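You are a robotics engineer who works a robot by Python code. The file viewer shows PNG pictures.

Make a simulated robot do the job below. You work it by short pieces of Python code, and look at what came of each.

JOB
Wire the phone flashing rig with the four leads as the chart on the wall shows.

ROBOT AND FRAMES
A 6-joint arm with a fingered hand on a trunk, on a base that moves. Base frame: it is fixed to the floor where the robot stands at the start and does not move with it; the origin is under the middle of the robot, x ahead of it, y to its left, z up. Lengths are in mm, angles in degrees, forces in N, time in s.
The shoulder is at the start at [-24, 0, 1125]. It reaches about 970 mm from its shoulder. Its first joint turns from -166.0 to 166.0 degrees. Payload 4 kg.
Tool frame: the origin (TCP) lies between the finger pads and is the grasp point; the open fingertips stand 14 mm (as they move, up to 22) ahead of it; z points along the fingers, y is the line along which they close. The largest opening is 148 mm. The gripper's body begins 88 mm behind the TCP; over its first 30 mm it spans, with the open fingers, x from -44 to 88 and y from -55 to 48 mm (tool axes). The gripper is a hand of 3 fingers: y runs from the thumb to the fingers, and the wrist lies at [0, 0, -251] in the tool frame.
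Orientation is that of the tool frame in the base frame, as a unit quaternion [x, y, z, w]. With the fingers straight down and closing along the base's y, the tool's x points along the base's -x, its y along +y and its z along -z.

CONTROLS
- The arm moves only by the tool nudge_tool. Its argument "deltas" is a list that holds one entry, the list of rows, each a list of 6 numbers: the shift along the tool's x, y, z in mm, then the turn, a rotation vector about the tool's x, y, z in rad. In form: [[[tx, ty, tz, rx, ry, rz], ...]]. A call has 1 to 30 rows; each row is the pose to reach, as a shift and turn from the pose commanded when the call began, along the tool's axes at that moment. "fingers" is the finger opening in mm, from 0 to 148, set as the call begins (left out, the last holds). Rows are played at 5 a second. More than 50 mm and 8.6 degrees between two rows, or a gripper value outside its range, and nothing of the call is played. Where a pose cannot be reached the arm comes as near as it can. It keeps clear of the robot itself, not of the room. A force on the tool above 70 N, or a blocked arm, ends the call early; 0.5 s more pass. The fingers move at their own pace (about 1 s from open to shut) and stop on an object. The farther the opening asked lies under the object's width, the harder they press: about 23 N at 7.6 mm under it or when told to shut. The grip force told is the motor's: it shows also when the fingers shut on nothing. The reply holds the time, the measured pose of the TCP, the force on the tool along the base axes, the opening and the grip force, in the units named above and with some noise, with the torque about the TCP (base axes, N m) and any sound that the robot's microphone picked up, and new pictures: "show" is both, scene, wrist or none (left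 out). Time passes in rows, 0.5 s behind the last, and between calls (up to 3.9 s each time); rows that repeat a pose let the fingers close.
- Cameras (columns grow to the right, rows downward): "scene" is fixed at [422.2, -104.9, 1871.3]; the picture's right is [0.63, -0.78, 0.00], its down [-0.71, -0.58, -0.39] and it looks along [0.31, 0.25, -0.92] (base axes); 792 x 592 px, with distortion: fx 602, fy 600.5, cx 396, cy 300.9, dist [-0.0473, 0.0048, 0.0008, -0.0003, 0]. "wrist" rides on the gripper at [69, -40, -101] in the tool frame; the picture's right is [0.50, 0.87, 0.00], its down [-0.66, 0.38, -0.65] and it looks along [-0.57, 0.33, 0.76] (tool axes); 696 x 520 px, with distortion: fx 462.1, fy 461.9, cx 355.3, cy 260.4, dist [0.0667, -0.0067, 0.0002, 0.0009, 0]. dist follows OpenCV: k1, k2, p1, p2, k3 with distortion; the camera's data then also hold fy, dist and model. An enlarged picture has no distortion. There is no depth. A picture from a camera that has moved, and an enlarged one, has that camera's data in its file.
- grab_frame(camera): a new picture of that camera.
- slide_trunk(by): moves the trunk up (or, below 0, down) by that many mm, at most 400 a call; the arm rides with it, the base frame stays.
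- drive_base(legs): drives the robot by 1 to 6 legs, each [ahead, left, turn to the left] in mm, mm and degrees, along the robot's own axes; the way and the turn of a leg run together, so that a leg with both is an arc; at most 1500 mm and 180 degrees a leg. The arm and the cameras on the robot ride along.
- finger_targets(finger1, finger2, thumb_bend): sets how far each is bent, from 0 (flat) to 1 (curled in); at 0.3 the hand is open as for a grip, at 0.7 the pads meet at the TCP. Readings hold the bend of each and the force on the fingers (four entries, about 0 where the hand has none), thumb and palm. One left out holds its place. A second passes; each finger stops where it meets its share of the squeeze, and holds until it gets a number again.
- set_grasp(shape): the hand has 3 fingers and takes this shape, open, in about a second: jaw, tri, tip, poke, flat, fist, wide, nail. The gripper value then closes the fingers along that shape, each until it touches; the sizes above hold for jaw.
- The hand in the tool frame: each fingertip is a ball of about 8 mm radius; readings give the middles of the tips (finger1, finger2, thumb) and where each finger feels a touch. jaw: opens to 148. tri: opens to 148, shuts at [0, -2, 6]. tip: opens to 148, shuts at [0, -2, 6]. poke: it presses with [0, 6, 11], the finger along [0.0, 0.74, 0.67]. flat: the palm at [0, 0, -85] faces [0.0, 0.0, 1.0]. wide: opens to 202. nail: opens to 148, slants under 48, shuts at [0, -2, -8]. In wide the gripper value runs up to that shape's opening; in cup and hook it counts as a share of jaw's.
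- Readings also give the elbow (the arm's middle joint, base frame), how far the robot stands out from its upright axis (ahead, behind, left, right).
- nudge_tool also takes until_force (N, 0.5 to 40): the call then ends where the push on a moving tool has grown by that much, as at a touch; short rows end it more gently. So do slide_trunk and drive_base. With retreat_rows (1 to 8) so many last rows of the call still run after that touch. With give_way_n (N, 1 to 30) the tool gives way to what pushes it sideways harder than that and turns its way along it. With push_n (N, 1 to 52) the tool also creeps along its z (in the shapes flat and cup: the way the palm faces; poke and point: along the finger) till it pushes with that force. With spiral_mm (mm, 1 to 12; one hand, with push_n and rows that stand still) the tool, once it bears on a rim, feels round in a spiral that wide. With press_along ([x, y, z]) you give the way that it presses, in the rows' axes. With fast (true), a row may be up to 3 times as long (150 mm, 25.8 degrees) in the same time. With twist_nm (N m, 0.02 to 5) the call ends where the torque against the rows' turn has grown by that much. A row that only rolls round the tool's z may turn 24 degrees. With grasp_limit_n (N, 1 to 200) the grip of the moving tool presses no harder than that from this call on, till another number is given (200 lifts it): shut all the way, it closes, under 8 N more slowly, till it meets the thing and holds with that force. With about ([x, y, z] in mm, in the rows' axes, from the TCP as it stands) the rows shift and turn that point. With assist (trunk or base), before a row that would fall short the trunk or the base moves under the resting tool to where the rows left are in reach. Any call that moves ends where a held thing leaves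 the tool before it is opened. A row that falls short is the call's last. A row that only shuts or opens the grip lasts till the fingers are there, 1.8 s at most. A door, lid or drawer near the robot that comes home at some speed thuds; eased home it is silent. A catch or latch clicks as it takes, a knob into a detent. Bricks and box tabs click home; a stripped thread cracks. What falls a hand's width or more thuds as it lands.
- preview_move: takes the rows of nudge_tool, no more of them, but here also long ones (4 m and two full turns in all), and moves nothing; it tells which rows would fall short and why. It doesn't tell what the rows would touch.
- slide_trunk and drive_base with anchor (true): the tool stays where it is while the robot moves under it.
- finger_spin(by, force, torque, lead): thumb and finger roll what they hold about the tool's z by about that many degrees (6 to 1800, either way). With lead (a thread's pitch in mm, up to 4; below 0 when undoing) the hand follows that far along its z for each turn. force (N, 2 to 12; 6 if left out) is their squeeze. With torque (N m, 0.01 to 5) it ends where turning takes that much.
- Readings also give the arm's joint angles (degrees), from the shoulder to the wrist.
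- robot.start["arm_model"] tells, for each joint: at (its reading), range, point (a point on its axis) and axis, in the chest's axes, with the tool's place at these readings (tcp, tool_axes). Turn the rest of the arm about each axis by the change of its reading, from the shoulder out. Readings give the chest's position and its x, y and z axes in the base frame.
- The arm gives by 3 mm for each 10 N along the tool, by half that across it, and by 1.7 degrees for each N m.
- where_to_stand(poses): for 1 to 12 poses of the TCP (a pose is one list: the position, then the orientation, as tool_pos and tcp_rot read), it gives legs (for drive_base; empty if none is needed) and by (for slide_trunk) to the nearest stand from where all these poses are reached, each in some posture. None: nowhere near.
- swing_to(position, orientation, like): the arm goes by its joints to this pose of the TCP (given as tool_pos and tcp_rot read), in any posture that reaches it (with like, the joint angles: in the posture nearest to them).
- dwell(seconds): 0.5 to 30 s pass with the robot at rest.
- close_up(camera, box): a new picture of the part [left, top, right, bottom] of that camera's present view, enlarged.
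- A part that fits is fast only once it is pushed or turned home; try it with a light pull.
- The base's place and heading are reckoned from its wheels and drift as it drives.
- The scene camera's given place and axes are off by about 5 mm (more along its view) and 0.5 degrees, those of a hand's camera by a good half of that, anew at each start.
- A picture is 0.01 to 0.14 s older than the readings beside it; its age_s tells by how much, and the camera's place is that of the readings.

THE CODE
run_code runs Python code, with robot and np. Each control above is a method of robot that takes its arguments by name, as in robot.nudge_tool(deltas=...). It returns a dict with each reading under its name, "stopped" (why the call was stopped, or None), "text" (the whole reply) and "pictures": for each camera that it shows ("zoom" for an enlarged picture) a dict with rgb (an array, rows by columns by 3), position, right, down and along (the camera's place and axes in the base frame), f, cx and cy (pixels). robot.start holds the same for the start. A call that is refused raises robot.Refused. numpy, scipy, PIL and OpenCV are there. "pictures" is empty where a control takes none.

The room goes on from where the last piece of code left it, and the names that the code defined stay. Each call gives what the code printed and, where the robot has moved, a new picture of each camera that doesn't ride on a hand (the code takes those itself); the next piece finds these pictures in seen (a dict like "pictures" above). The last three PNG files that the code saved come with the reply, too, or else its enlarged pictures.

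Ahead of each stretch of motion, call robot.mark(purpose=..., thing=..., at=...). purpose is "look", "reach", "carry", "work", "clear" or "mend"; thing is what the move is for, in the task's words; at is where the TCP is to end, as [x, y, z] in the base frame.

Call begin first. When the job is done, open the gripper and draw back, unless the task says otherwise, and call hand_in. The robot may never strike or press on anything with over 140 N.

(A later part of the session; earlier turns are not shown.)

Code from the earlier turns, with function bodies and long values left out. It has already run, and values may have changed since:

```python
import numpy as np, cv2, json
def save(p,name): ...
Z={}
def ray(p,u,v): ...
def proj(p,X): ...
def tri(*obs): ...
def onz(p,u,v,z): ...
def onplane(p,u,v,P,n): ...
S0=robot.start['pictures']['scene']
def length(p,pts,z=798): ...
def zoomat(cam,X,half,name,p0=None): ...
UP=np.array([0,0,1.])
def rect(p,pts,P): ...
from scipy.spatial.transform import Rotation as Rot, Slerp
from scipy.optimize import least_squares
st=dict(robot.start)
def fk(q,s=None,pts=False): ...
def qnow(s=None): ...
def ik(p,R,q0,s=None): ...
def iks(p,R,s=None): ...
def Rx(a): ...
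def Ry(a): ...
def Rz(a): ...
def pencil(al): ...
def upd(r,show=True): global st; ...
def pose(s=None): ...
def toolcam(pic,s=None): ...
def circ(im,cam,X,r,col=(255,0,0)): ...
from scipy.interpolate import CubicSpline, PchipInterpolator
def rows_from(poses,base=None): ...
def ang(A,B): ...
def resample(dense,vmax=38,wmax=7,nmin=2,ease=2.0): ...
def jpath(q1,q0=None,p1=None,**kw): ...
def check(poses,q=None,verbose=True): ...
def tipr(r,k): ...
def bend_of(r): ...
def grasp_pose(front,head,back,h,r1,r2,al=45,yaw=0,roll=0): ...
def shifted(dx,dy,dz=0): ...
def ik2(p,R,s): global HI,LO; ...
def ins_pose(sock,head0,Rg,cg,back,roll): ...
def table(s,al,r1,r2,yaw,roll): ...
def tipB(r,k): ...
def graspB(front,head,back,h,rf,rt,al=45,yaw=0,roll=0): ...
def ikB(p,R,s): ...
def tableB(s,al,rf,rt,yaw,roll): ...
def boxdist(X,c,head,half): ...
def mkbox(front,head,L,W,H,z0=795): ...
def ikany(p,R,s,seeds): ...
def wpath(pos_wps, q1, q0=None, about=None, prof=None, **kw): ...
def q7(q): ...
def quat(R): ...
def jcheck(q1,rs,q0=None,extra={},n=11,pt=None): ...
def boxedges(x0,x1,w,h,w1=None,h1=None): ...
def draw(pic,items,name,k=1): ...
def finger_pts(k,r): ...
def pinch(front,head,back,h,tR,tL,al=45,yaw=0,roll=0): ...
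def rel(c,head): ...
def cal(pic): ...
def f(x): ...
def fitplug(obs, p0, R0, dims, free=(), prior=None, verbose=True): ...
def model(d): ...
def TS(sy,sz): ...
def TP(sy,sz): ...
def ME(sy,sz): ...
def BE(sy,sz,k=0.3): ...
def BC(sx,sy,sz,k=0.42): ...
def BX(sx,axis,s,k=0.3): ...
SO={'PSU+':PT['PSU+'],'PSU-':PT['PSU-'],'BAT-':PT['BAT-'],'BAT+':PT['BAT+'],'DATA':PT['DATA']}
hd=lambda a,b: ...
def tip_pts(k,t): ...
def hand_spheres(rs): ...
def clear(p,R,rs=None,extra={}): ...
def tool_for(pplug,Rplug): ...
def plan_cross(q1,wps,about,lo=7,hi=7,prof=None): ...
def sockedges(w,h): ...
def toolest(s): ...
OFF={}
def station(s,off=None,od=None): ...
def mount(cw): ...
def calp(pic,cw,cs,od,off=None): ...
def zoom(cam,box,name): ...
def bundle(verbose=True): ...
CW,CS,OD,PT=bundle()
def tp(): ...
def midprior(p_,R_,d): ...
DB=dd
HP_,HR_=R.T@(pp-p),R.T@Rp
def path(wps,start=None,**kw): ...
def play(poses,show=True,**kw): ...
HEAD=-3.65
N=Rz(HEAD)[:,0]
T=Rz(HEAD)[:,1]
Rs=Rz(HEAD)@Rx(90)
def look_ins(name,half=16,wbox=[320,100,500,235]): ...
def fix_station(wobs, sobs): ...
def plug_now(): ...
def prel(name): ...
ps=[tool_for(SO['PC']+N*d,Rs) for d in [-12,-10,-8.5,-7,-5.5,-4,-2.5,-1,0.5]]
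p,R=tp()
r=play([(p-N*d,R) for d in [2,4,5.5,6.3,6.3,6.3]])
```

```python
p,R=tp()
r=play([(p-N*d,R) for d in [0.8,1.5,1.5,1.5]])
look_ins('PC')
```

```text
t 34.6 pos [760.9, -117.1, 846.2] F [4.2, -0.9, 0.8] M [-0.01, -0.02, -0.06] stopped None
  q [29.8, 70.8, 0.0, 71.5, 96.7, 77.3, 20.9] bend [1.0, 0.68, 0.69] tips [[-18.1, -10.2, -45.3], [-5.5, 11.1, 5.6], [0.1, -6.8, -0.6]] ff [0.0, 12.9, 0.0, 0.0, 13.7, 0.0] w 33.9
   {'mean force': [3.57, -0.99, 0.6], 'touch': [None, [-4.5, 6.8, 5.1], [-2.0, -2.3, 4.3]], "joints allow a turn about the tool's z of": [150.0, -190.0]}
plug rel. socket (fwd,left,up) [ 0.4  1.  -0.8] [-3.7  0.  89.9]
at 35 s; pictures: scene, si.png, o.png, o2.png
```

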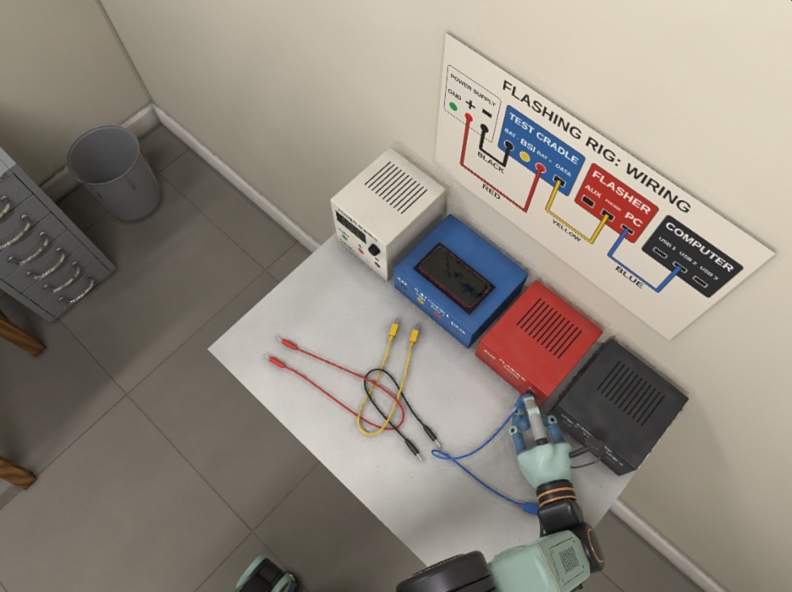

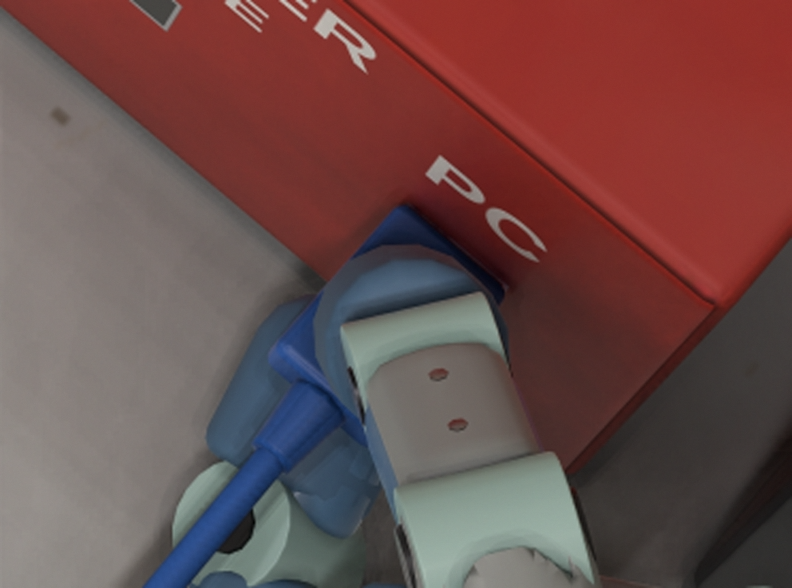

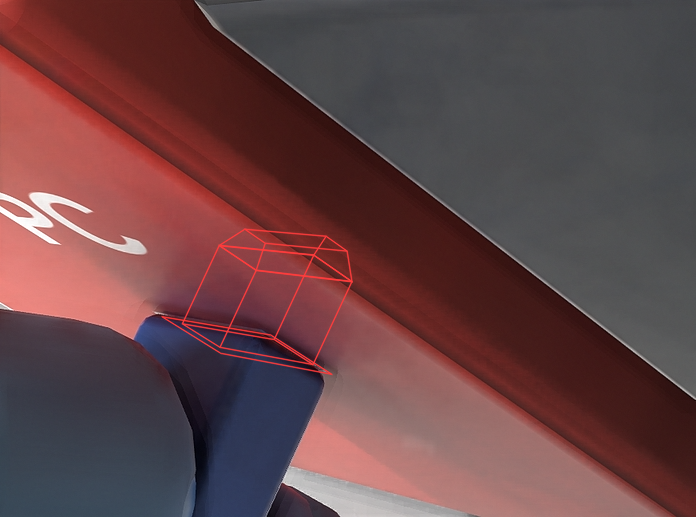

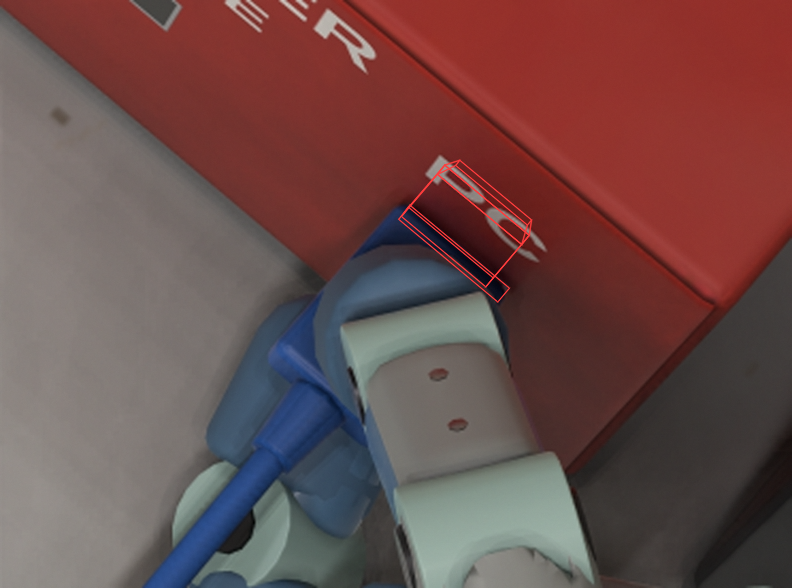

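```python
for rr in (13,15,17,19): print(rr,(HR_.T@(tipB(rr,'f2')-HP_)).round(1),(HR_.T@(np.array([0,-rr,-1.])-HP_)).round(1),clear(*tp(),[st['fingertips'][0],tipB(rr,'f2'),[0,-rr,-1]]))
robot.mark(purpose='clear',thing='blue plug in flasher PC',at=[720,-160,870])
r=upd(robot.finger_targets(finger2=0.645,thumb_bend=0.61))
look_ins('PC')
```

```text
13 [-20.2  -4.7  -4.1] [-16.1  17.5   2.6] {'table': [(12.1, 'f2mid0.0'), (12.1, 'f2prox1.0'), (16.7, 'body-95'), (17.5, 'f2dist0.0')], 'flasher': (6.0, 'thdist1.0'), 'comp': (6.0, 'f1mid0.0')}
15 [-21.5  -6.   -4.8] [-16.2  19.4   2.1] {'table': [(11.4, 'f2mid0.0'), (11.4, 'f2prox1.0'), (16.3, 'f2dist0.0'), (16.7, 'body-95')], 'flasher': (6.1, 'thdist1.0'), 'comp': (6.0, 'f1mid0.0')}
17 [-22.9  -7.3  -5.6] [-16.3  21.4   1.6] {'table': [(10.7, 'f2mid0.0'), (10.7, 'f2prox1.0'), (15.2, 'f2dist0.0'), (16.7, 'body-95')], 'flasher': (6.1, 'thdist1.0'), 'comp': (6.0, 'f1mid0.0')}
19 [-24.2  -8.6  -6.3] [-16.3  23.3   1. ] {'table': [(10.0, 'f2mid0.0'), (10.0, 'f2prox1.0'), (14.0, 'f2dist0.0'), (16.7, 'body-95')], 'flasher': (6.2, 'thdist1.0'), 'comp': (6.0, 'f1mid0.0')}
t 35.9 pos [758.3, -117.8, 845.3] F [-1.0, 0.5, 0.1] M [-0.01, -0.02, 0.0] stopped None
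  q [29.8, 70.8, 0.0, 71.6, 96.6, 77.4, 20.9] bend [1.0, 0.63, 0.62] tips [[-18.1, -10.2, -45.3], [-17.4, 10.2, 6.0], [-0.1, -17.5, -1.1]] ff [0.0, 0.1, 0.1, 0.0, 0.0, 0.1] w 33.4
   {'mean force': [1.01, -0.42, -0.29]}
plug rel. socket (fwd,left,up) [-1.6  1.  -1.2] [-3.6  0.  89.9]
at 36 s; pictures: scene, si.png, o.png, o2.png
```

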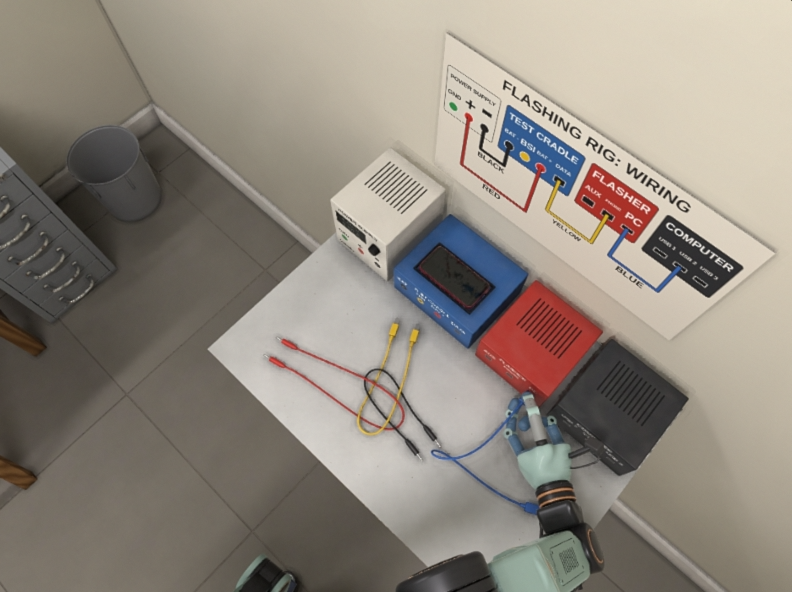

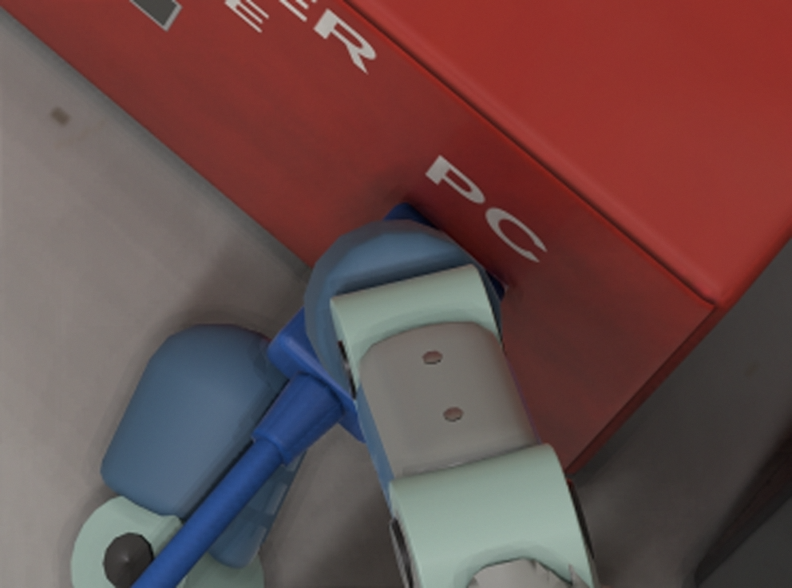

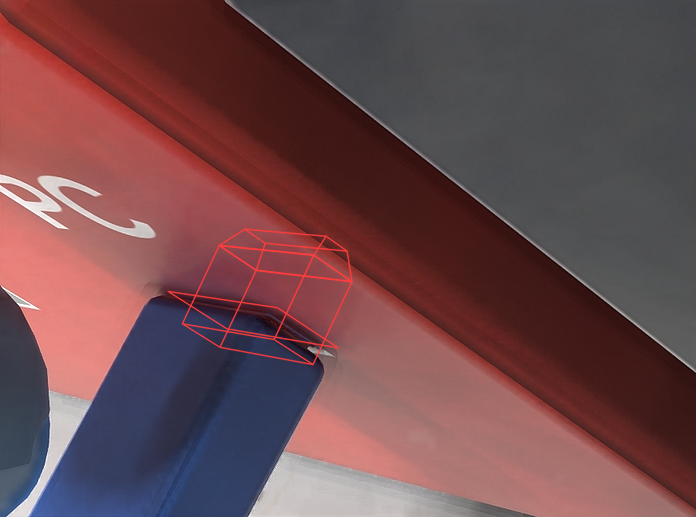

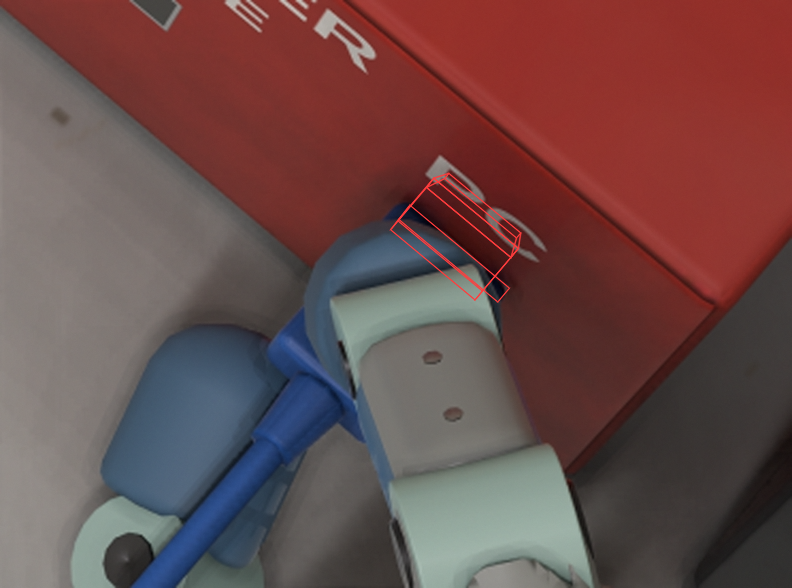

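```python
s=zoom('scene',[490,480,570,540],'s6'); zoom('scene',[400,380,600,560],'s7')
```

```text
at 36 s; pictures: s6.png, s7.png
```

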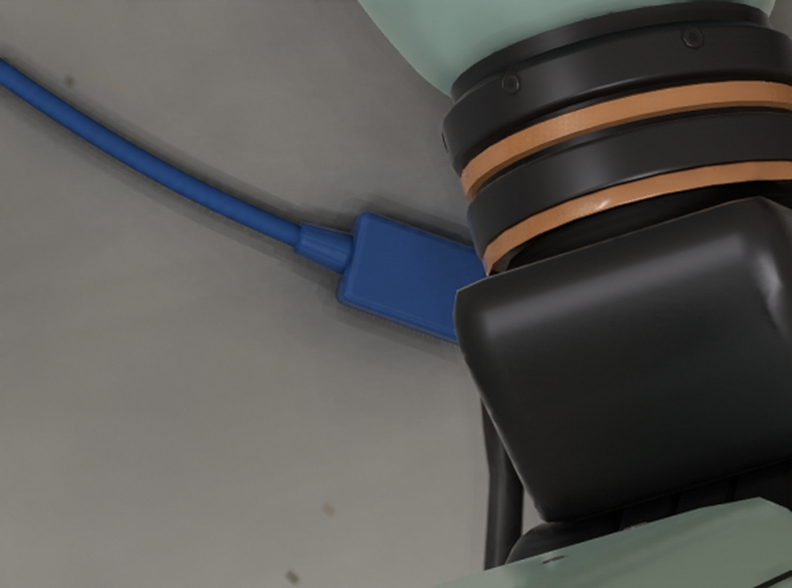

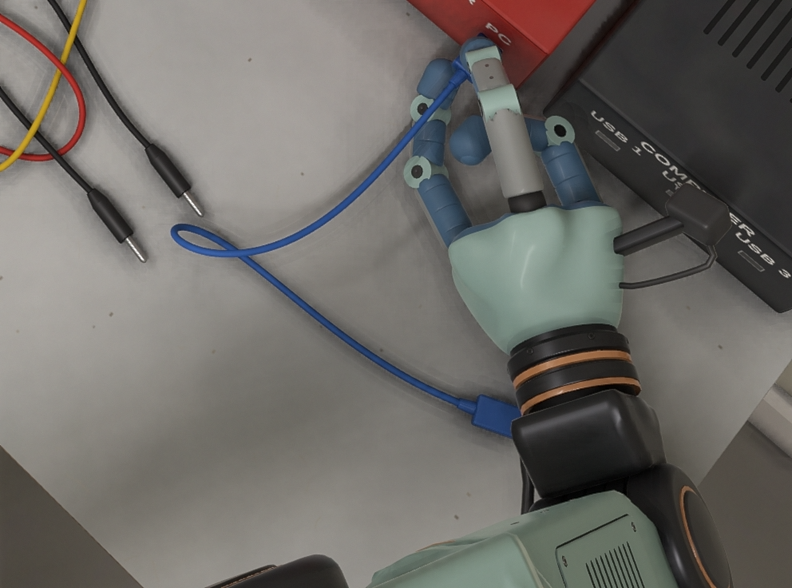

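```python
c=cal(Z['s6'])
a=onz(c,361,213,807); b=onz(c,340,296,807); e=onz(c,470,244,807); t=onz(c,298,238,804)
h2=np.degrees(np.arctan2(*(e-a)[1::-1])); rear=(a+b)/2; c2=rear+Rz(h2)@np.array([23.3,0,0]); c2[2]=803.9; print(c2,h2,np.linalg.norm(a-b))
tR,tL=tipB(18,'f2'),np.array([0,-17.5,-1.])
for al,yaw,roll in [(42,0,0),(38,0,3),(35,0,3)]:
    pg,Rg,cg=pinch(c2,h2,17.5,809.5,tR,tL,al,yaw,roll)
    print(al,yaw,roll,'tips',pg+Rg@tR,pg+Rg@tL,ikany(pg,Rg,st,[[10,46,117,80,-40,40]]))
    print(' pick',clear(pg,Rg,[st['fingertips'][0],tipB(20.5,'f2'),[0,-20,-1]]))
    Ri=Rz(HEAD-h2)@Rg; pi=SO['USB2']-N*15+UP*4-Ri@cg
    print(' ins',clear(pi,Ri,[st['fingertips'][0],tR,tL]),ikany(pi,Ri,st,[[20,50,100,0,-20,40],[20,50,100,100,20,-40]]))
```

```text
[ 629.5 -239.   803.9] -66.47524321201539 14.640703451165795
42 0 0 tips [ 608.  -229.2  809.5] [ 636.9 -216.6  809.5] [([6, 50, 97, 107, -44, 9], 0)]
 pick {'table': [(-1.2, 'thdist1.0'), (-0.5, 'f2dist1.0'), (-0.5, 'thmid1.0'), (7.3, 'f2mid1.0')]}
 ins {'table': [(36.1, 'f2dist1.0'), (36.1, 'thdist1.0'), (36.7, 'thmid1.0'), (43.8, 'f2mid1.0')], 'comp': (5.5, 'f2dist1.0')} [([19, 47, 96, 5, -13, 46], 0), ([20, 47, 95, 164, 12, -115], 17)]
38 0 3 tips [ 608.  -229.2  808.7] [ 636.9 -216.6  810.3] [([8, 48, 98, 109, -39, 6], 0)]
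 pick {'table': [(-1.3, 'f2dist1.0'), (-0.2, 'thdist1.0'), (2.2, 'thmid1.0'), (7.2, 'f2mid1.0')]}
 ins {'table': [(35.3, 'f2dist1.0'), (36.9, 'thdist1.0'), (39.3, 'thmid1.0'), (43.6, 'f2mid1.0')], 'comp': (5.5, 'f1mid0.2')} [([19, 47, 93, -11, -5, 62], 0), ([19, 47, 93, 164, 5, -113], 2)]
35 0 3 tips [ 608.  -229.2  808.7] [ 636.9 -216.6  810.3] [([9, 48, 97, 114, -37, 0], 0)]
 pick {'table': [(-1.2, 'f2dist1.0'), (-0.2, 'thdist1.0'), (2.9, 'thmid1.0'), (8.2, 'f2mid1.0')]}
 ins {'table': [(35.3, 'f2dist1.0'), (36.9, 'thdist1.0'), (39.9, 'thmid1.0'), (44.5, 'f2mid1.0')], 'comp': (3.2, 'f1mid0.2')} [([19, 47, 90, -50, -1, 101], 0), ([19, 47, 90, 132, 1, -82], 0)]
at 36 s; pictures: none, as the robot has not moved
```

```python
def densify(wps,start=None,n=60):
    wps=[start or tp()]+[(np.array(p,float),R) for p,R in wps]
    P=np.array([p for p,R in wps])
    t=np.cumsum([0]+[max(np.linalg.norm(P[i+1]-P[i]),3*ang(wps[i][1],wps[i+1][1]),1e-3)**0.75 for i in range(len(wps)-1)])
    tt=np.linspace(0,t[-1],n); Rm=wps[len(wps)//2][1]
    rv=np.array([Rot.from_matrix(Rm.T@w[1]).as_rotvec() for w in wps])
    return [(p,Rm@Rot.from_rotvec(v).as_matrix()) for p,v in zip(PchipInterpolator(t,P)(tt),PchipInterpolator(t,rv)(tt))]
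def resample2(dense,v0=5,v1=5,acc=0.45,vmax=38,wmax=7.5,nmax=30):
    dl=np.array([np.linalg.norm(b[0]-a[0]) for a,b in zip(dense[:-1],dense[1:])]); da=np.array([ang(a[1],b[1]) for a,b in zip(dense[:-1],dense[1:])])
    de=np.maximum(dl,da*vmax/wmax)+1e-6; s=np.cumsum(de)-de/2; Lt=de.sum()
    v=np.minimum(vmax,np.minimum(v0+acc*s,v1+acc*(Lt-s))); t=np.r_[0,np.cumsum(de/v)]
    n=int(np.ceil(t[-1])); u=np.linspace(0,t[-1],n+1)[1:]
    P=np.array([x[0] for x in dense]); sl=Slerp(t,Rot.from_matrix([x[1] for x in dense]))
    return [(np.array([np.interp(a,t,P[:,k]) for k in range(3)]),sl([min(a,t[-1])]).as_matrix()[0]) for a in u]
def report(ps,step=2,extra={},tips=None,pt=None):
    q=qnow()
    for k,(p,R) in enumerate(ps):
        q,e=ik(p,R,q)
        if k%step==0 or k==len(ps)-1:
            c=clear(p,R,tips,extra); print(k,(p if pt is None else p+R@pt).round(0),q.round(0),round(e),c['table'][0],{a:b for a,b in c.items() if a!='table'})
def preview(ps): print(len(ps),robot.preview_move(deltas=[rows_from(ps[:30],tp())])['text'].split('\n')[0])
pg,Rg,cg=pinch(c2,h2,17.5,809.5,tR,tL,44,0,1)
p,R=tp()
d1=densify([(p-UP*4-T*2,R),(p-UP*4-T*32-N*12,R)])
q0,e=ik(*d1[-1],qnow()); q1,e=ik(pg+UP*22,Rg,np.array([6,50,97,107,-44,9.])); print(q0,q1)
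d2,Q=wpath([d1[-1][0]-T*18-N*18+UP*12,[665,-210,872]],q1,q0=q0)
ps=resample2(d1+d2[1:],v0=3,v1=8); report(ps,extra={'P1':mkbox(SO['PC'],HEAD,-34,16,8,837.6)}); preview(ps)
```

```text
[33.  72.1 69.8 94.  79.3 21.5] [  5.6  47.2  99.2 104.9 -45.2  11. ]
0 [ 758. -119.  842.] [30. 71. 71. 97. 77. 21.] 0 (5.6, 'f2mid0.0') {'flasher': (8.2, 'thdist1.0'), 'comp': (7.8, 'f1mid0.0'), 'P1': (0.6, 'f2dist1.0')}
2 [ 753. -132.  841.] [31. 72. 70. 95. 78. 21.] 0 (5.0, 'f2mid0.0') {'flasher': (12.3, 'thdist1.0'), 'comp': (12.0, 'f1mid0.0'), 'P1': (1.2, 'f2dist1.0')}
4 [ 743. -151.  843.] [33. 70. 73. 94. 76. 21.] 0 (8.7, 'f2mid0.0') {'flasher': (22.1, 'thdist1.0'), 'comp': (22.4, 'thdist1.0'), 'P1': (12.0, 'f2dist1.0')}
6 [ 733. -159.  849.] [32. 60. 86. 95. 63. 20.] 0 (20.6, 'f2dist0.0') {'P1': (23.3, 'f2dist1.0')}
8 [ 720. -170.  856.] [30. 51. 95. 97. 47. 19.] 0 (29.6, 'f2dist0.0') {}
10 [ 703. -184.  863.] [ 27.  43. 102.  98.  31.  17.] 0 (37.4, 'f2dist1.0') {}
12 [ 684. -198.  869.] [ 23.  38. 106. 100.  15.  16.] 0 (43.9, 'f2dist1.0') {}
14 [ 665. -210.  872.] [ 18.  36. 108. 101.  -2.  15.] 0 (47.7, 'f2dist1.0') {}
16 [ 649. -218.  866.] [ 13.  37. 106. 103. -19.  13.] 0 (43.3, 'f2dist1.0') {}
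18 [ 634. -224.  852.] [  8.  42. 103. 104. -35.  12.] 0 (31.5, 'f2dist1.0') {}
20 [ 627. -226.  842.] [  6.  46. 100. 105. -43.  11.] 0 (23.5, 'f2dist1.0') {}
21 [ 625. -227.  839.] [  6.  47.  99. 105. -45.  11.] 0 (21.3, 'f2dist1.0') {}
22 every row is in reach
at 36 s; pictures: scene
```

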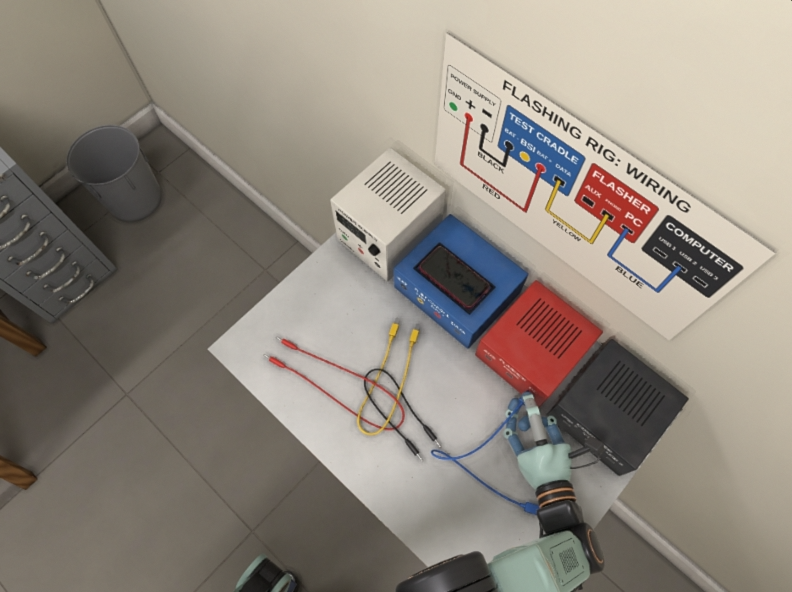

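```python
robot.mark(purpose='reach',thing='blue lead, second plug',at=[float(x) for x in pg])
r=play(ps)
w=zoom('wrist',[250,120,450,300],'w5'); s=zoomat('scene',c2,25,'s5',cal(S0))
Rp2=Rz(h2)@Rx(90)
draw(cal(w),[(model(DB),c2,Rp2)],'o.png'); draw(cal(s),[(model(DB),c2,Rp2)],'o2.png')
```

```text
t 40.5 pos [625.2, -227.3, 840.4] F [0.4, 0.0, -0.4] M [0.03, 0.01, -0.01] stopped None
  q [5.6, 47.2, 0.0, 99.1, 105.0, -45.2, 10.8] bend [1.0, 0.64, 0.62] tips [[-18.1, -10.2, -45.3], [-16.5, 9.5, 6.3], [0.1, -16.9, -0.6]] ff [0.1, 0.0, 0.0, 0.1, 0.0, 0.0] w 33.1
   {"joints allow a turn about the tool's z of": [160.0, -180.0]}
at 41 s; pictures: scene, s5.png, o.png, o2.png
```

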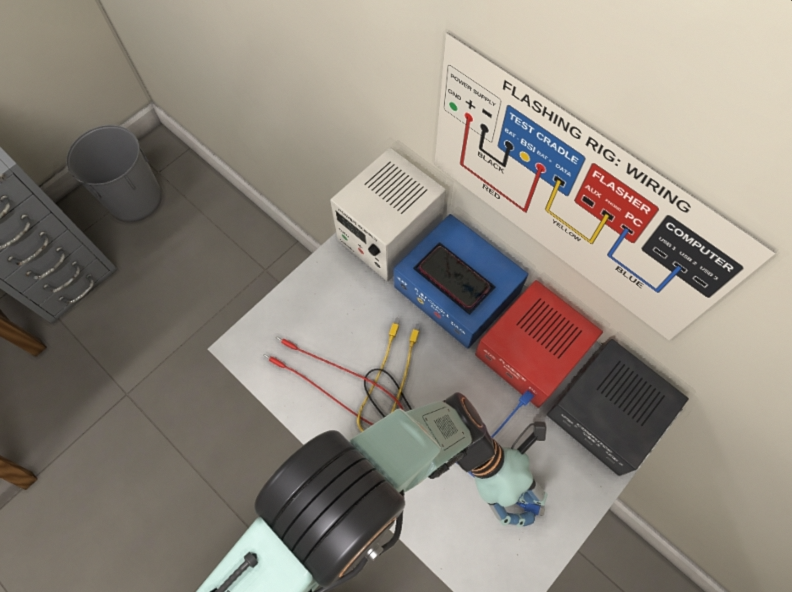

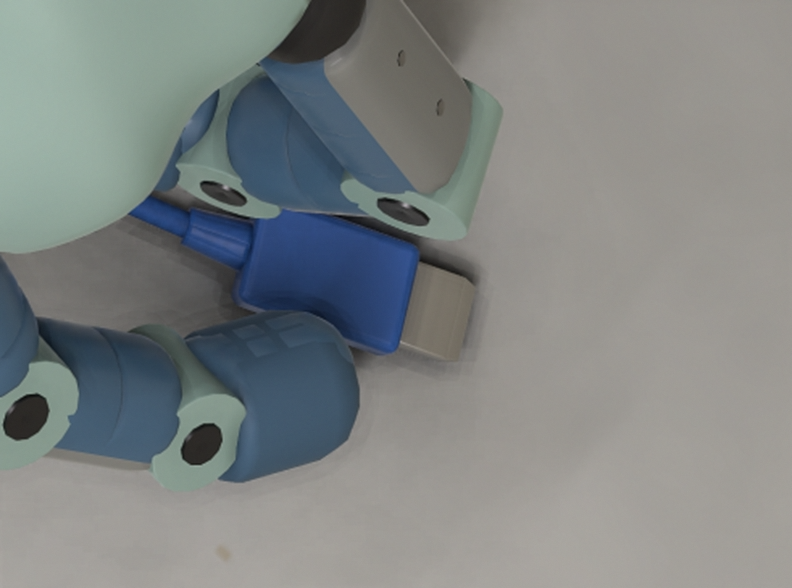

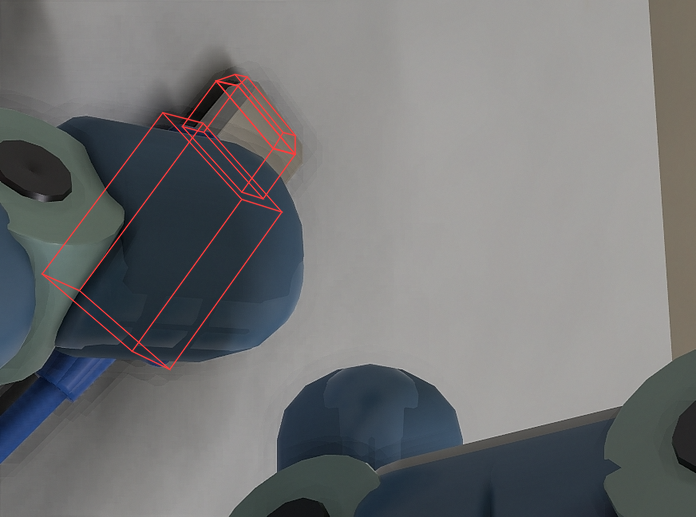

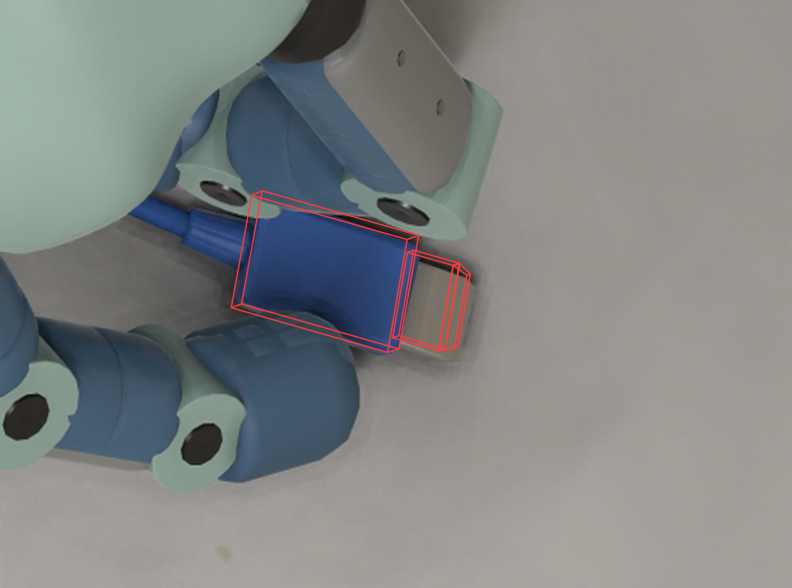

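```python
c=cal(Z['s5'])
fr=(onz(c,419,250,807.3)+onz(c,397,349,807.3))/2; h2=np.degrees(np.arctan2(*(onz(c,385,353,807.3)-onz(c,241,303,807.3))[1::-1])); print(fr,h2)
h2=-68.3; c2=np.array([fr[0],fr[1],803.9])
def rel(c,head):
    p,R=tp(); return [(Rz(-head)@(p+R@np.array(t)-c)).round(1).tolist() for t in st['fingertips']]
r=upd(robot.finger_targets(thumb_bend=0.595))
tR,tL=np.array(st['fingertips'][1]),np.array(st['fingertips'][2]); print(np.linalg.norm(tR-tL))
pg,Rg,cg=pinch(c2,h2,18,806,tR,tL,44,0,1)
ps=resample2(densify([(pg+UP*10,Rg),(pg,Rg)]),v0=5,v1=1.5,acc=.3)
r=play(ps,until_force=4); print(rel(c2,h2))
w=zoom('wrist',[250,120,450,300],'w5'); s=zoomat('scene',c2,25,'s5',cal(S0))
```

```text
[ 628.6 -239.6  807.3] -69.65652695233238
t 41.4 pos [625.1, -227.1, 840.3] F [0.0, 0.0, 0.6] M [0.0, 0.02, -0.02] stopped None
  q [5.6, 47.2, 0.0, 99.1, 104.9, -45.1, 10.9] bend [1.0, 0.64, 0.6] tips [[-18.1, -10.2, -45.3], [-16.5, 9.5, 6.3], [-0.3, -20.6, -1.1]] ff [0.0, 0.0, 0.0, 0.0, 0.0, 0.1] w 33.4
   {'mean force': [0.0, 0.19, 0.15]}
34.97441922319798
t 43.5 pos [623.2, -227.5, 817.9] F [-0.6, 0.6, 2.7] M [0.03, 0.03, 0.0] stopped stopped in row 7: the force on the tool changed by as much as was asked; the commanded pose now lies on the row's line, as far along as the tool got
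  q [5.7, 50.1, 0.0, 97.5, 105.1, -45.1, 14.7] bend [1.0, 0.64, 0.58] tips [[-18.1, -10.2, -45.3], [-16.8, 9.2, 4.9], [-0.4, -20.4, -5.8]] ff [0.0, 2.2, 0.0, 0.1, 0.0, 0.0] w 30.7
   {'touch': [None, [-18.1, 3.1, 14.1], None], "joints allow a turn about the tool's z of": [150.0, -180.0], 'stopped in row 7': "the force on the tool changed by as much as was asked; the commanded pose now lies on the row's line, as far along as the tool got"}
[[-58.5, 9.3, 31.9], [-19.6, -17.1, 5.7], [-21.6, 18.2, 8.8]]
at 43 s; pictures: scene, w5.png, s5.png
```

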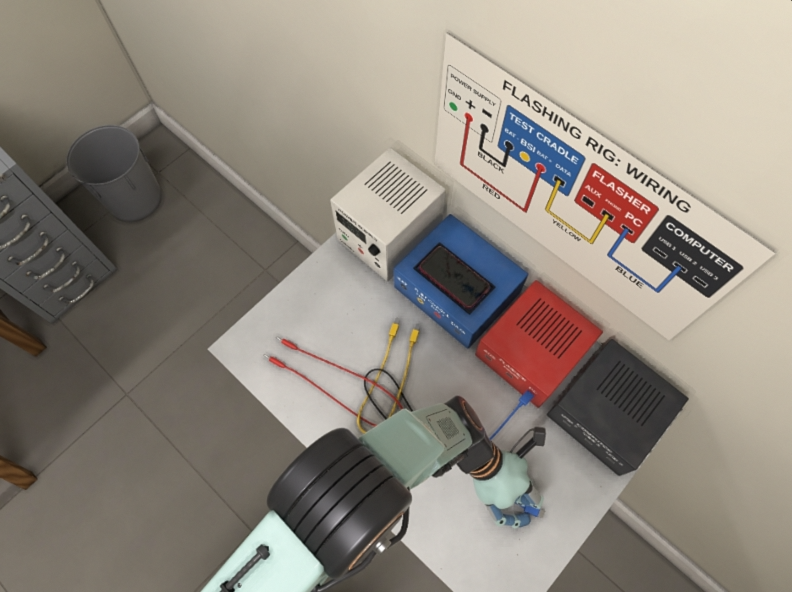

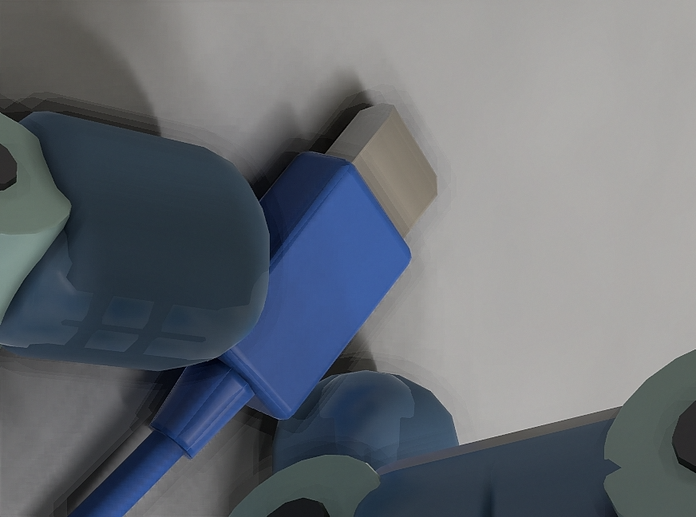

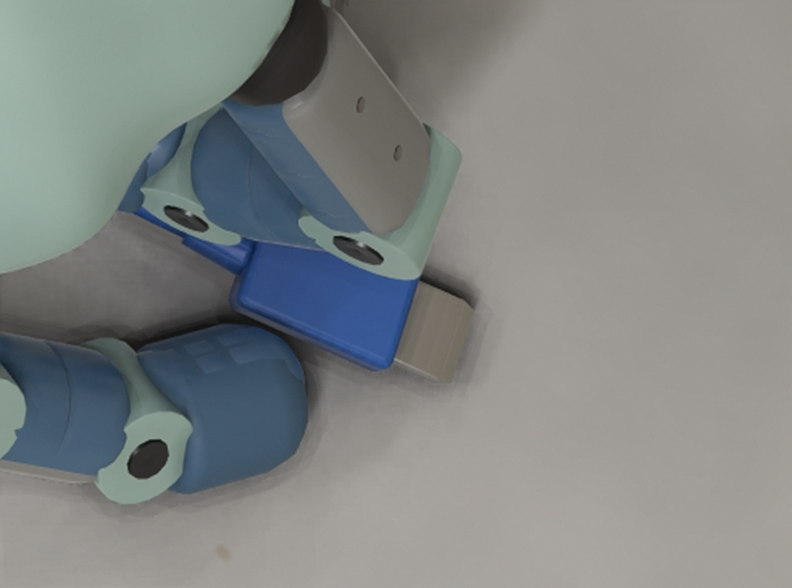

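```python
c=cal(Z['s5'])
fr=(onz(c,416,280,807.3)+onz(c,388,366,807.3))/2; h2=np.degrees(np.arctan2(*(onz(c,378,369,807.3)-onz(c,237,307,807.3))[1::-1])); print(fr,h2)
c2=np.array([fr[0],fr[1],803.9]); print(rel(c2,h2))
p,R=tp(); d=Rz(h2)@np.array([3.5,0,-0.3])
r=play([(p+d*s,R) for s in (.5,1)]); print(rel(c2,h2))
r=upd(robot.finger_targets(finger2=0.72,thumb_bend=0.655)); print(rel(c2,h2))
w=zoom('wrist',[250,120,450,300],'w5'); s=zoomat('scene',c2,25,'s5',cal(S0))
```

```text
[ 625.3 -240.7  807.3] -74.30584159683337
[[-59.6, 6.1, 31.9], [-18.1, -16.2, 5.8], [-23.7, 18.7, 8.9]]
t 44.4 pos [625.8, -231.8, 817.7] F [0.7, -0.5, 2.0] M [-0.01, 0.01, 0.01] stopped None
  q [6.1, 50.2, 0.0, 97.2, 105.0, -44.9, 14.3] bend [1.0, 0.63, 0.6] tips [[-18.1, -10.2, -45.3], [-18.9, 10.0, 4.6], [0.3, -19.0, -2.5]] ff [0.1, 2.1, 0.1, 0.0, 0.1, 0.1] w 32.1
   {'touch': [None, [-20.3, 4.9, 13.9], None], "joints allow a turn about the tool's z of": [150.0, -180.0]}
[[-54.8, 7.4, 31.8], [-14.6, -16.5, 5.0], [-15.8, 18.9, 7.3]]
t 45.5 pos [625.3, -231.6, 818.2] F [-0.5, 0.0, 2.7] M [0.0, 0.06, -0.04] stopped None
  q [6.0, 50.2, 0.0, 97.3, 105.1, -45.0, 14.3] bend [1.0, 0.62, 0.65] tips [[-18.1, -10.2, -45.3], [-14.9, 12.7, 9.5], [0.8, -9.4, -2.9]] ff [0.0, 6.6, 0.0, 0.0, 4.6, 0.0] w 31.1
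   {'mean force': [-0.12, 0.11, 2.49], 'touch': [None, [-13.7, 7.6, 12.0], [-5.4, -6.1, 6.0]]}
[[-55.5, 6.9, 32.0], [-8.5, -17.9, 5.2], [-13.5, 10.6, 12.5]]
at 46 s; pictures: scene, w5.png, s5.png
```

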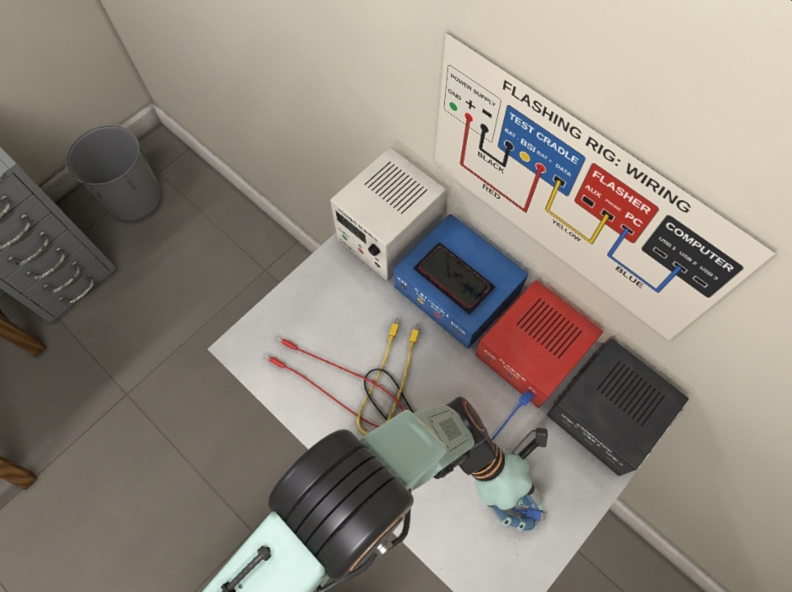

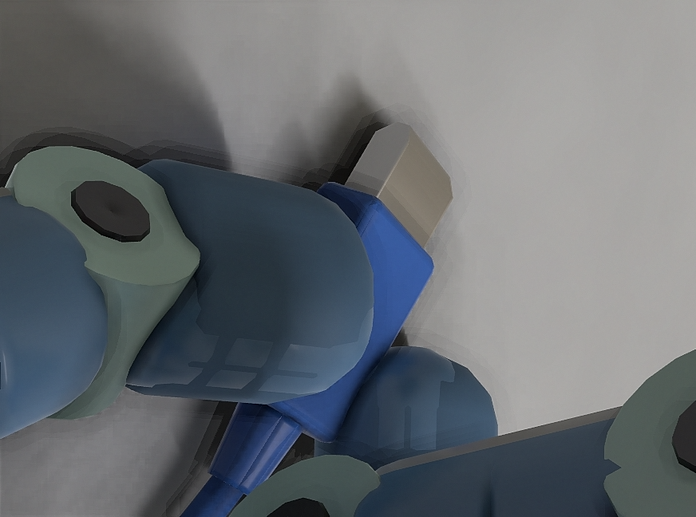

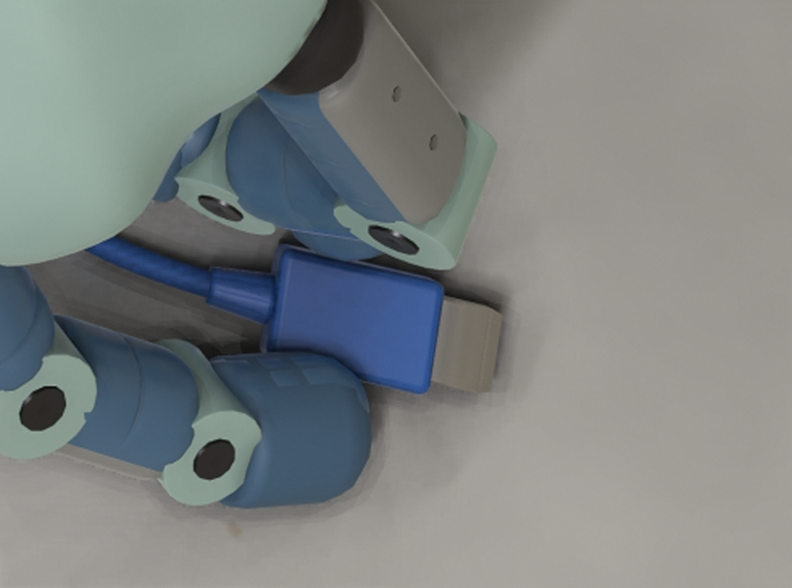

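```python
robot.mark(purpose='carry',thing='blue lead to computer USB 2',at=[725,-235,855])
p,R=tp()
r=play(resample2(densify([(p+np.array([4,2,35]),R)]),v0=3,v1=8))
w=zoom('wrist',[290,140,450,280],'w5'); s=zoomat('scene',c2+UP*38+np.array([0,6,0]),22,'s5',cal(S0))
```

```text
t 46.8 pos [624.5, -230.6, 832.2] F [-0.4, -1.1, -0.6] M [-0.01, 0.0, 0.0] stopped stopped in row 5: the held thing left the tool; the commanded pose is now the measured one
  q [6.0, 48.5, 0.0, 97.8, 106.2, -45.3, 12.8] bend [1.0, 0.69, 0.66] tips [[-18.1, -10.2, -45.3], [-9.9, 3.0, 7.1], [0.4, -8.9, -2.4]] ff [0.1, 0.1, 0.0, 0.0, 0.0, 0.0] w 32.5
   {"joints allow a turn about the tool's z of": [160.0, -180.0], 'stopped in row 5': 'the held thing left the tool; the commanded pose is now the measured one'}
at 47 s; pictures: scene, w5.png, s5.png
```

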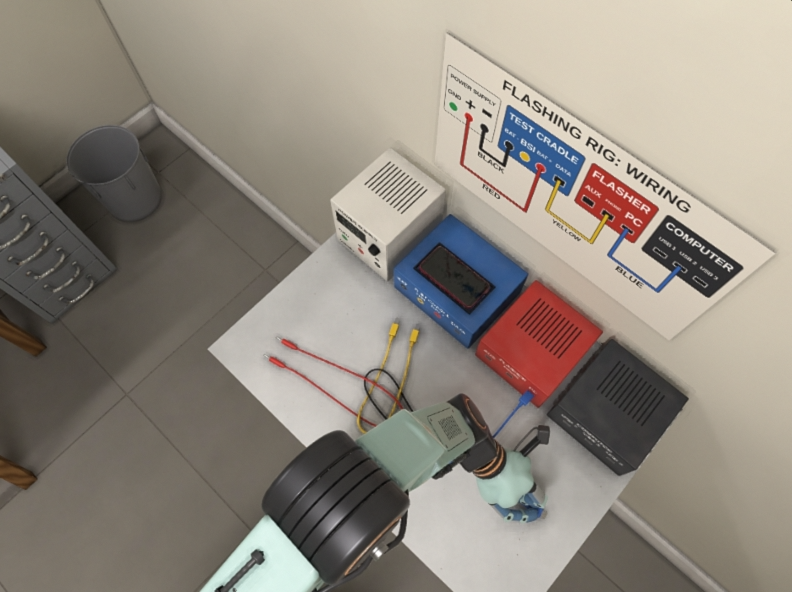

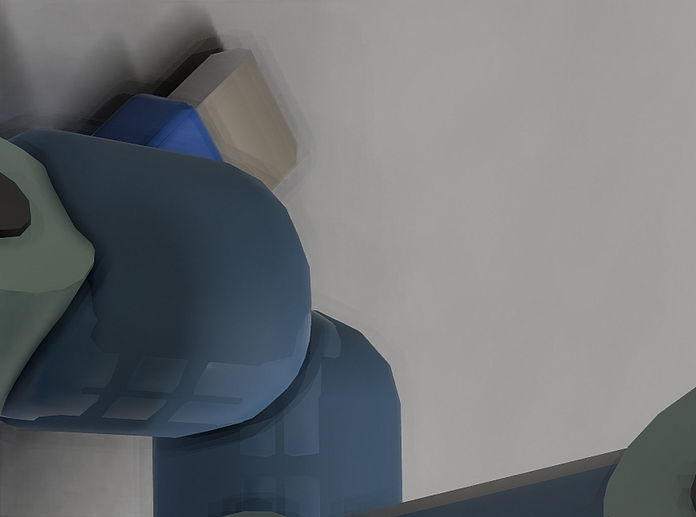

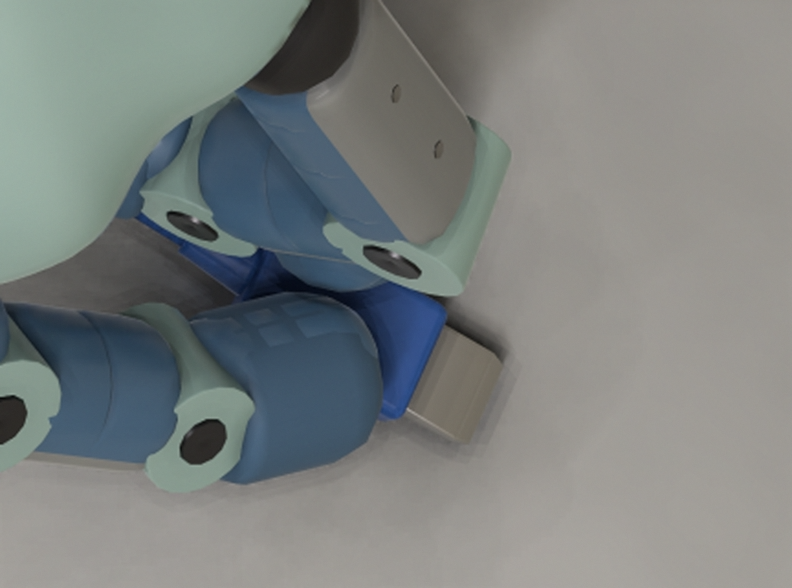

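```python
robot.mark(purpose='mend',thing='blue lead, second plug slipped: grip anew with the nails',at=[626,-232,862])
p,R=tp()
r=play(resample2(densify([(p+UP*30,R)]),v0=8,v1=8))
r=upd(robot.set_grasp(shape='nail'))
s=zoomat('scene',c2,25,'s5',cal(S0)); W=robot.grab_frame(camera='wrist')['pictures']['wrist']; save(W,'w.png')
```

```text
t 47.8 pos [624.8, -230.3, 861.3] F [-0.3, 0.2, 0.3] M [-0.01, 0.0, 0.03] stopped None
  q [6.0, 44.7, 0.0, 99.1, 108.5, -45.9, 9.6] bend [1.0, 0.69, 0.66] tips [[-18.1, -10.2, -45.3], [-9.9, 3.0, 7.1], [-0.2, -10.8, -1.6]] ff [0.1, 0.0, 0.0, 0.0, 0.0, 0.0] w 32.8
   {"joints allow a turn about the tool's z of": [160.0, -180.0]}
t 48.7 pos [624.9, -230.3, 861.1] F [-0.5, 1.1, 0.3] M [-0.01, 0.0, 0.06] stopped None
  q [6.0, 44.8, 0.0, 99.1, 108.5, -46.0, 9.6] bend [0.33, 0.31, 0.32] tips [[66.4, 38.1, 8.2], [-68.6, 40.3, 6.3], [0.2, -80.9, 7.1]] ff [0.0, 0.1, 0.1, 0.0, 0.0, 0.0] w 142.7
at 49 s; pictures: scene, s5.png, w.png
```

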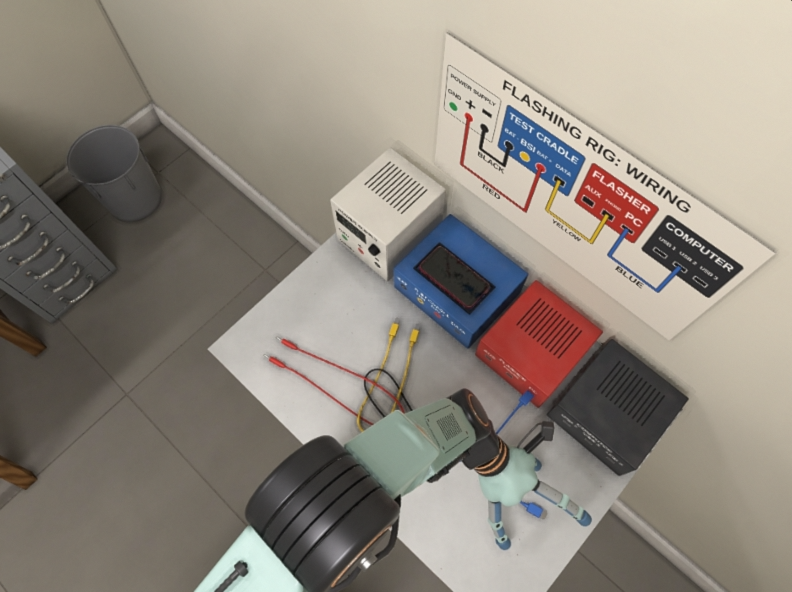

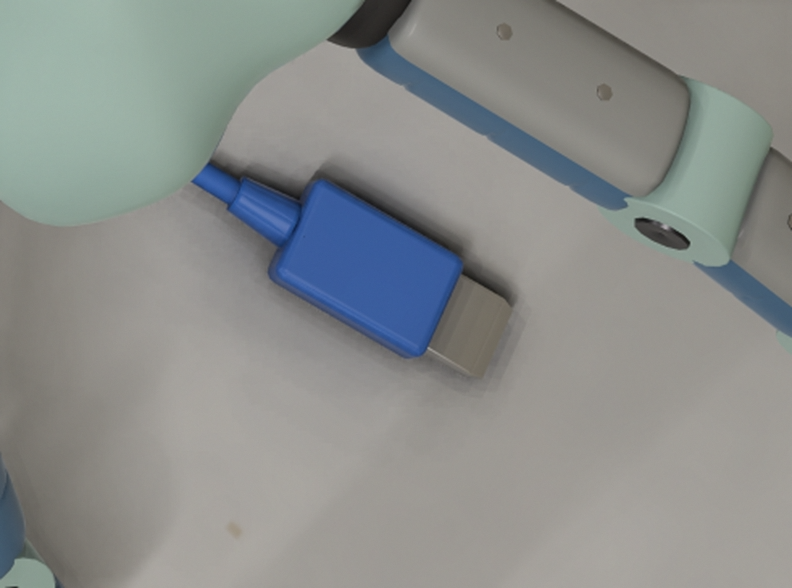

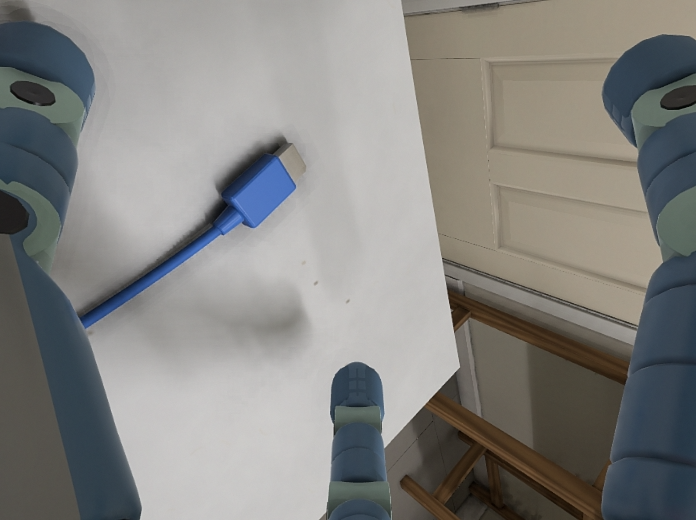

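```python
c=cal(Z['s5'])
fr=(onz(c,463,263,807.3)+onz(c,418,355,807.3))/2; h2=np.degrees(np.arctan2(*(onz(c,452,251,807.3)-onz(c,326,181,807.3))[1::-1])); print(fr,h2)
c2=np.array([fr[0],fr[1],803.9])
tR,tL=tipB(21,'f2')-UP*6,tipB(21,'th')-UP*6
pg,Rg,cg=pinch(c2,h2,20,811,tR,tL,40,0,0)
ps=resample2(densify([(pg+UP*32,Rg)]),v0=6,v1=6); ps+=[ps[-1]]*1
report(ps,3)
r=play(ps,fingers=27)
W=robot.grab_frame(camera='wrist')['pictures']['wrist']; save(W,'w0.png')
r=upd(robot.finger_targets(finger1=1.0))
W=robot.grab_frame(camera='wrist')['pictures']['wrist']; save(W,'w.png')
```

```text
[ 626.8 -244.5  807.3] -79.99952603103173
0 [ 625. -231.  859.] [  6.  45.  99. 108. -45.  10.] 0 (10.5, 'thdist1.0') {}
3 [ 625. -232.  851.] [  8.  44. 101. 107. -40.  15.] 0 (9.9, 'thdist1.0') {}
5 [ 625. -233.  850.] [  8.  44. 102. 107. -38.  16.] 0 (9.8, 'thdist1.0') {}
t 50.4 pos [623.8, -231.4, 850.1] F [0.6, 0.7, -0.2] M [0.03, 0.0, 0.01] stopped None
  q [8.1, 43.5, 0.0, 101.6, 106.5, -38.8, 16.6] bend [0.65, 0.65, 0.44] tips [[23.2, 12.1, -7.7], [-23.3, 13.5, -8.2], [0.0, -35.5, -3.1]] ff [0.0, 0.0, 0.1, 0.0, 0.0, 0.1] w 48.7
   {"joints allow a turn about the tool's z of": [150.0, -190.0]}
t 52.1 pos [623.9, -231.4, 850.1] F [0.5, 0.0, 0.8] M [-0.01, -0.01, -0.01] stopped None
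  q [8.1, 43.5, 0.0, 101.6, 106.5, -38.8, 16.6] bend [0.92, 0.68, 0.52] tips [[-9.8, -6.6, -34.9], [-18.4, 11.9, -7.9], [-0.5, -27.1, -8.0]] ff [0.0, 0.0, 0.1, 0.0, 0.0, 0.0] w 20.7
   {'mean force': [0.0, 0.14, 0.19]}
at 52 s; pictures: scene, w0.png, w.png
```

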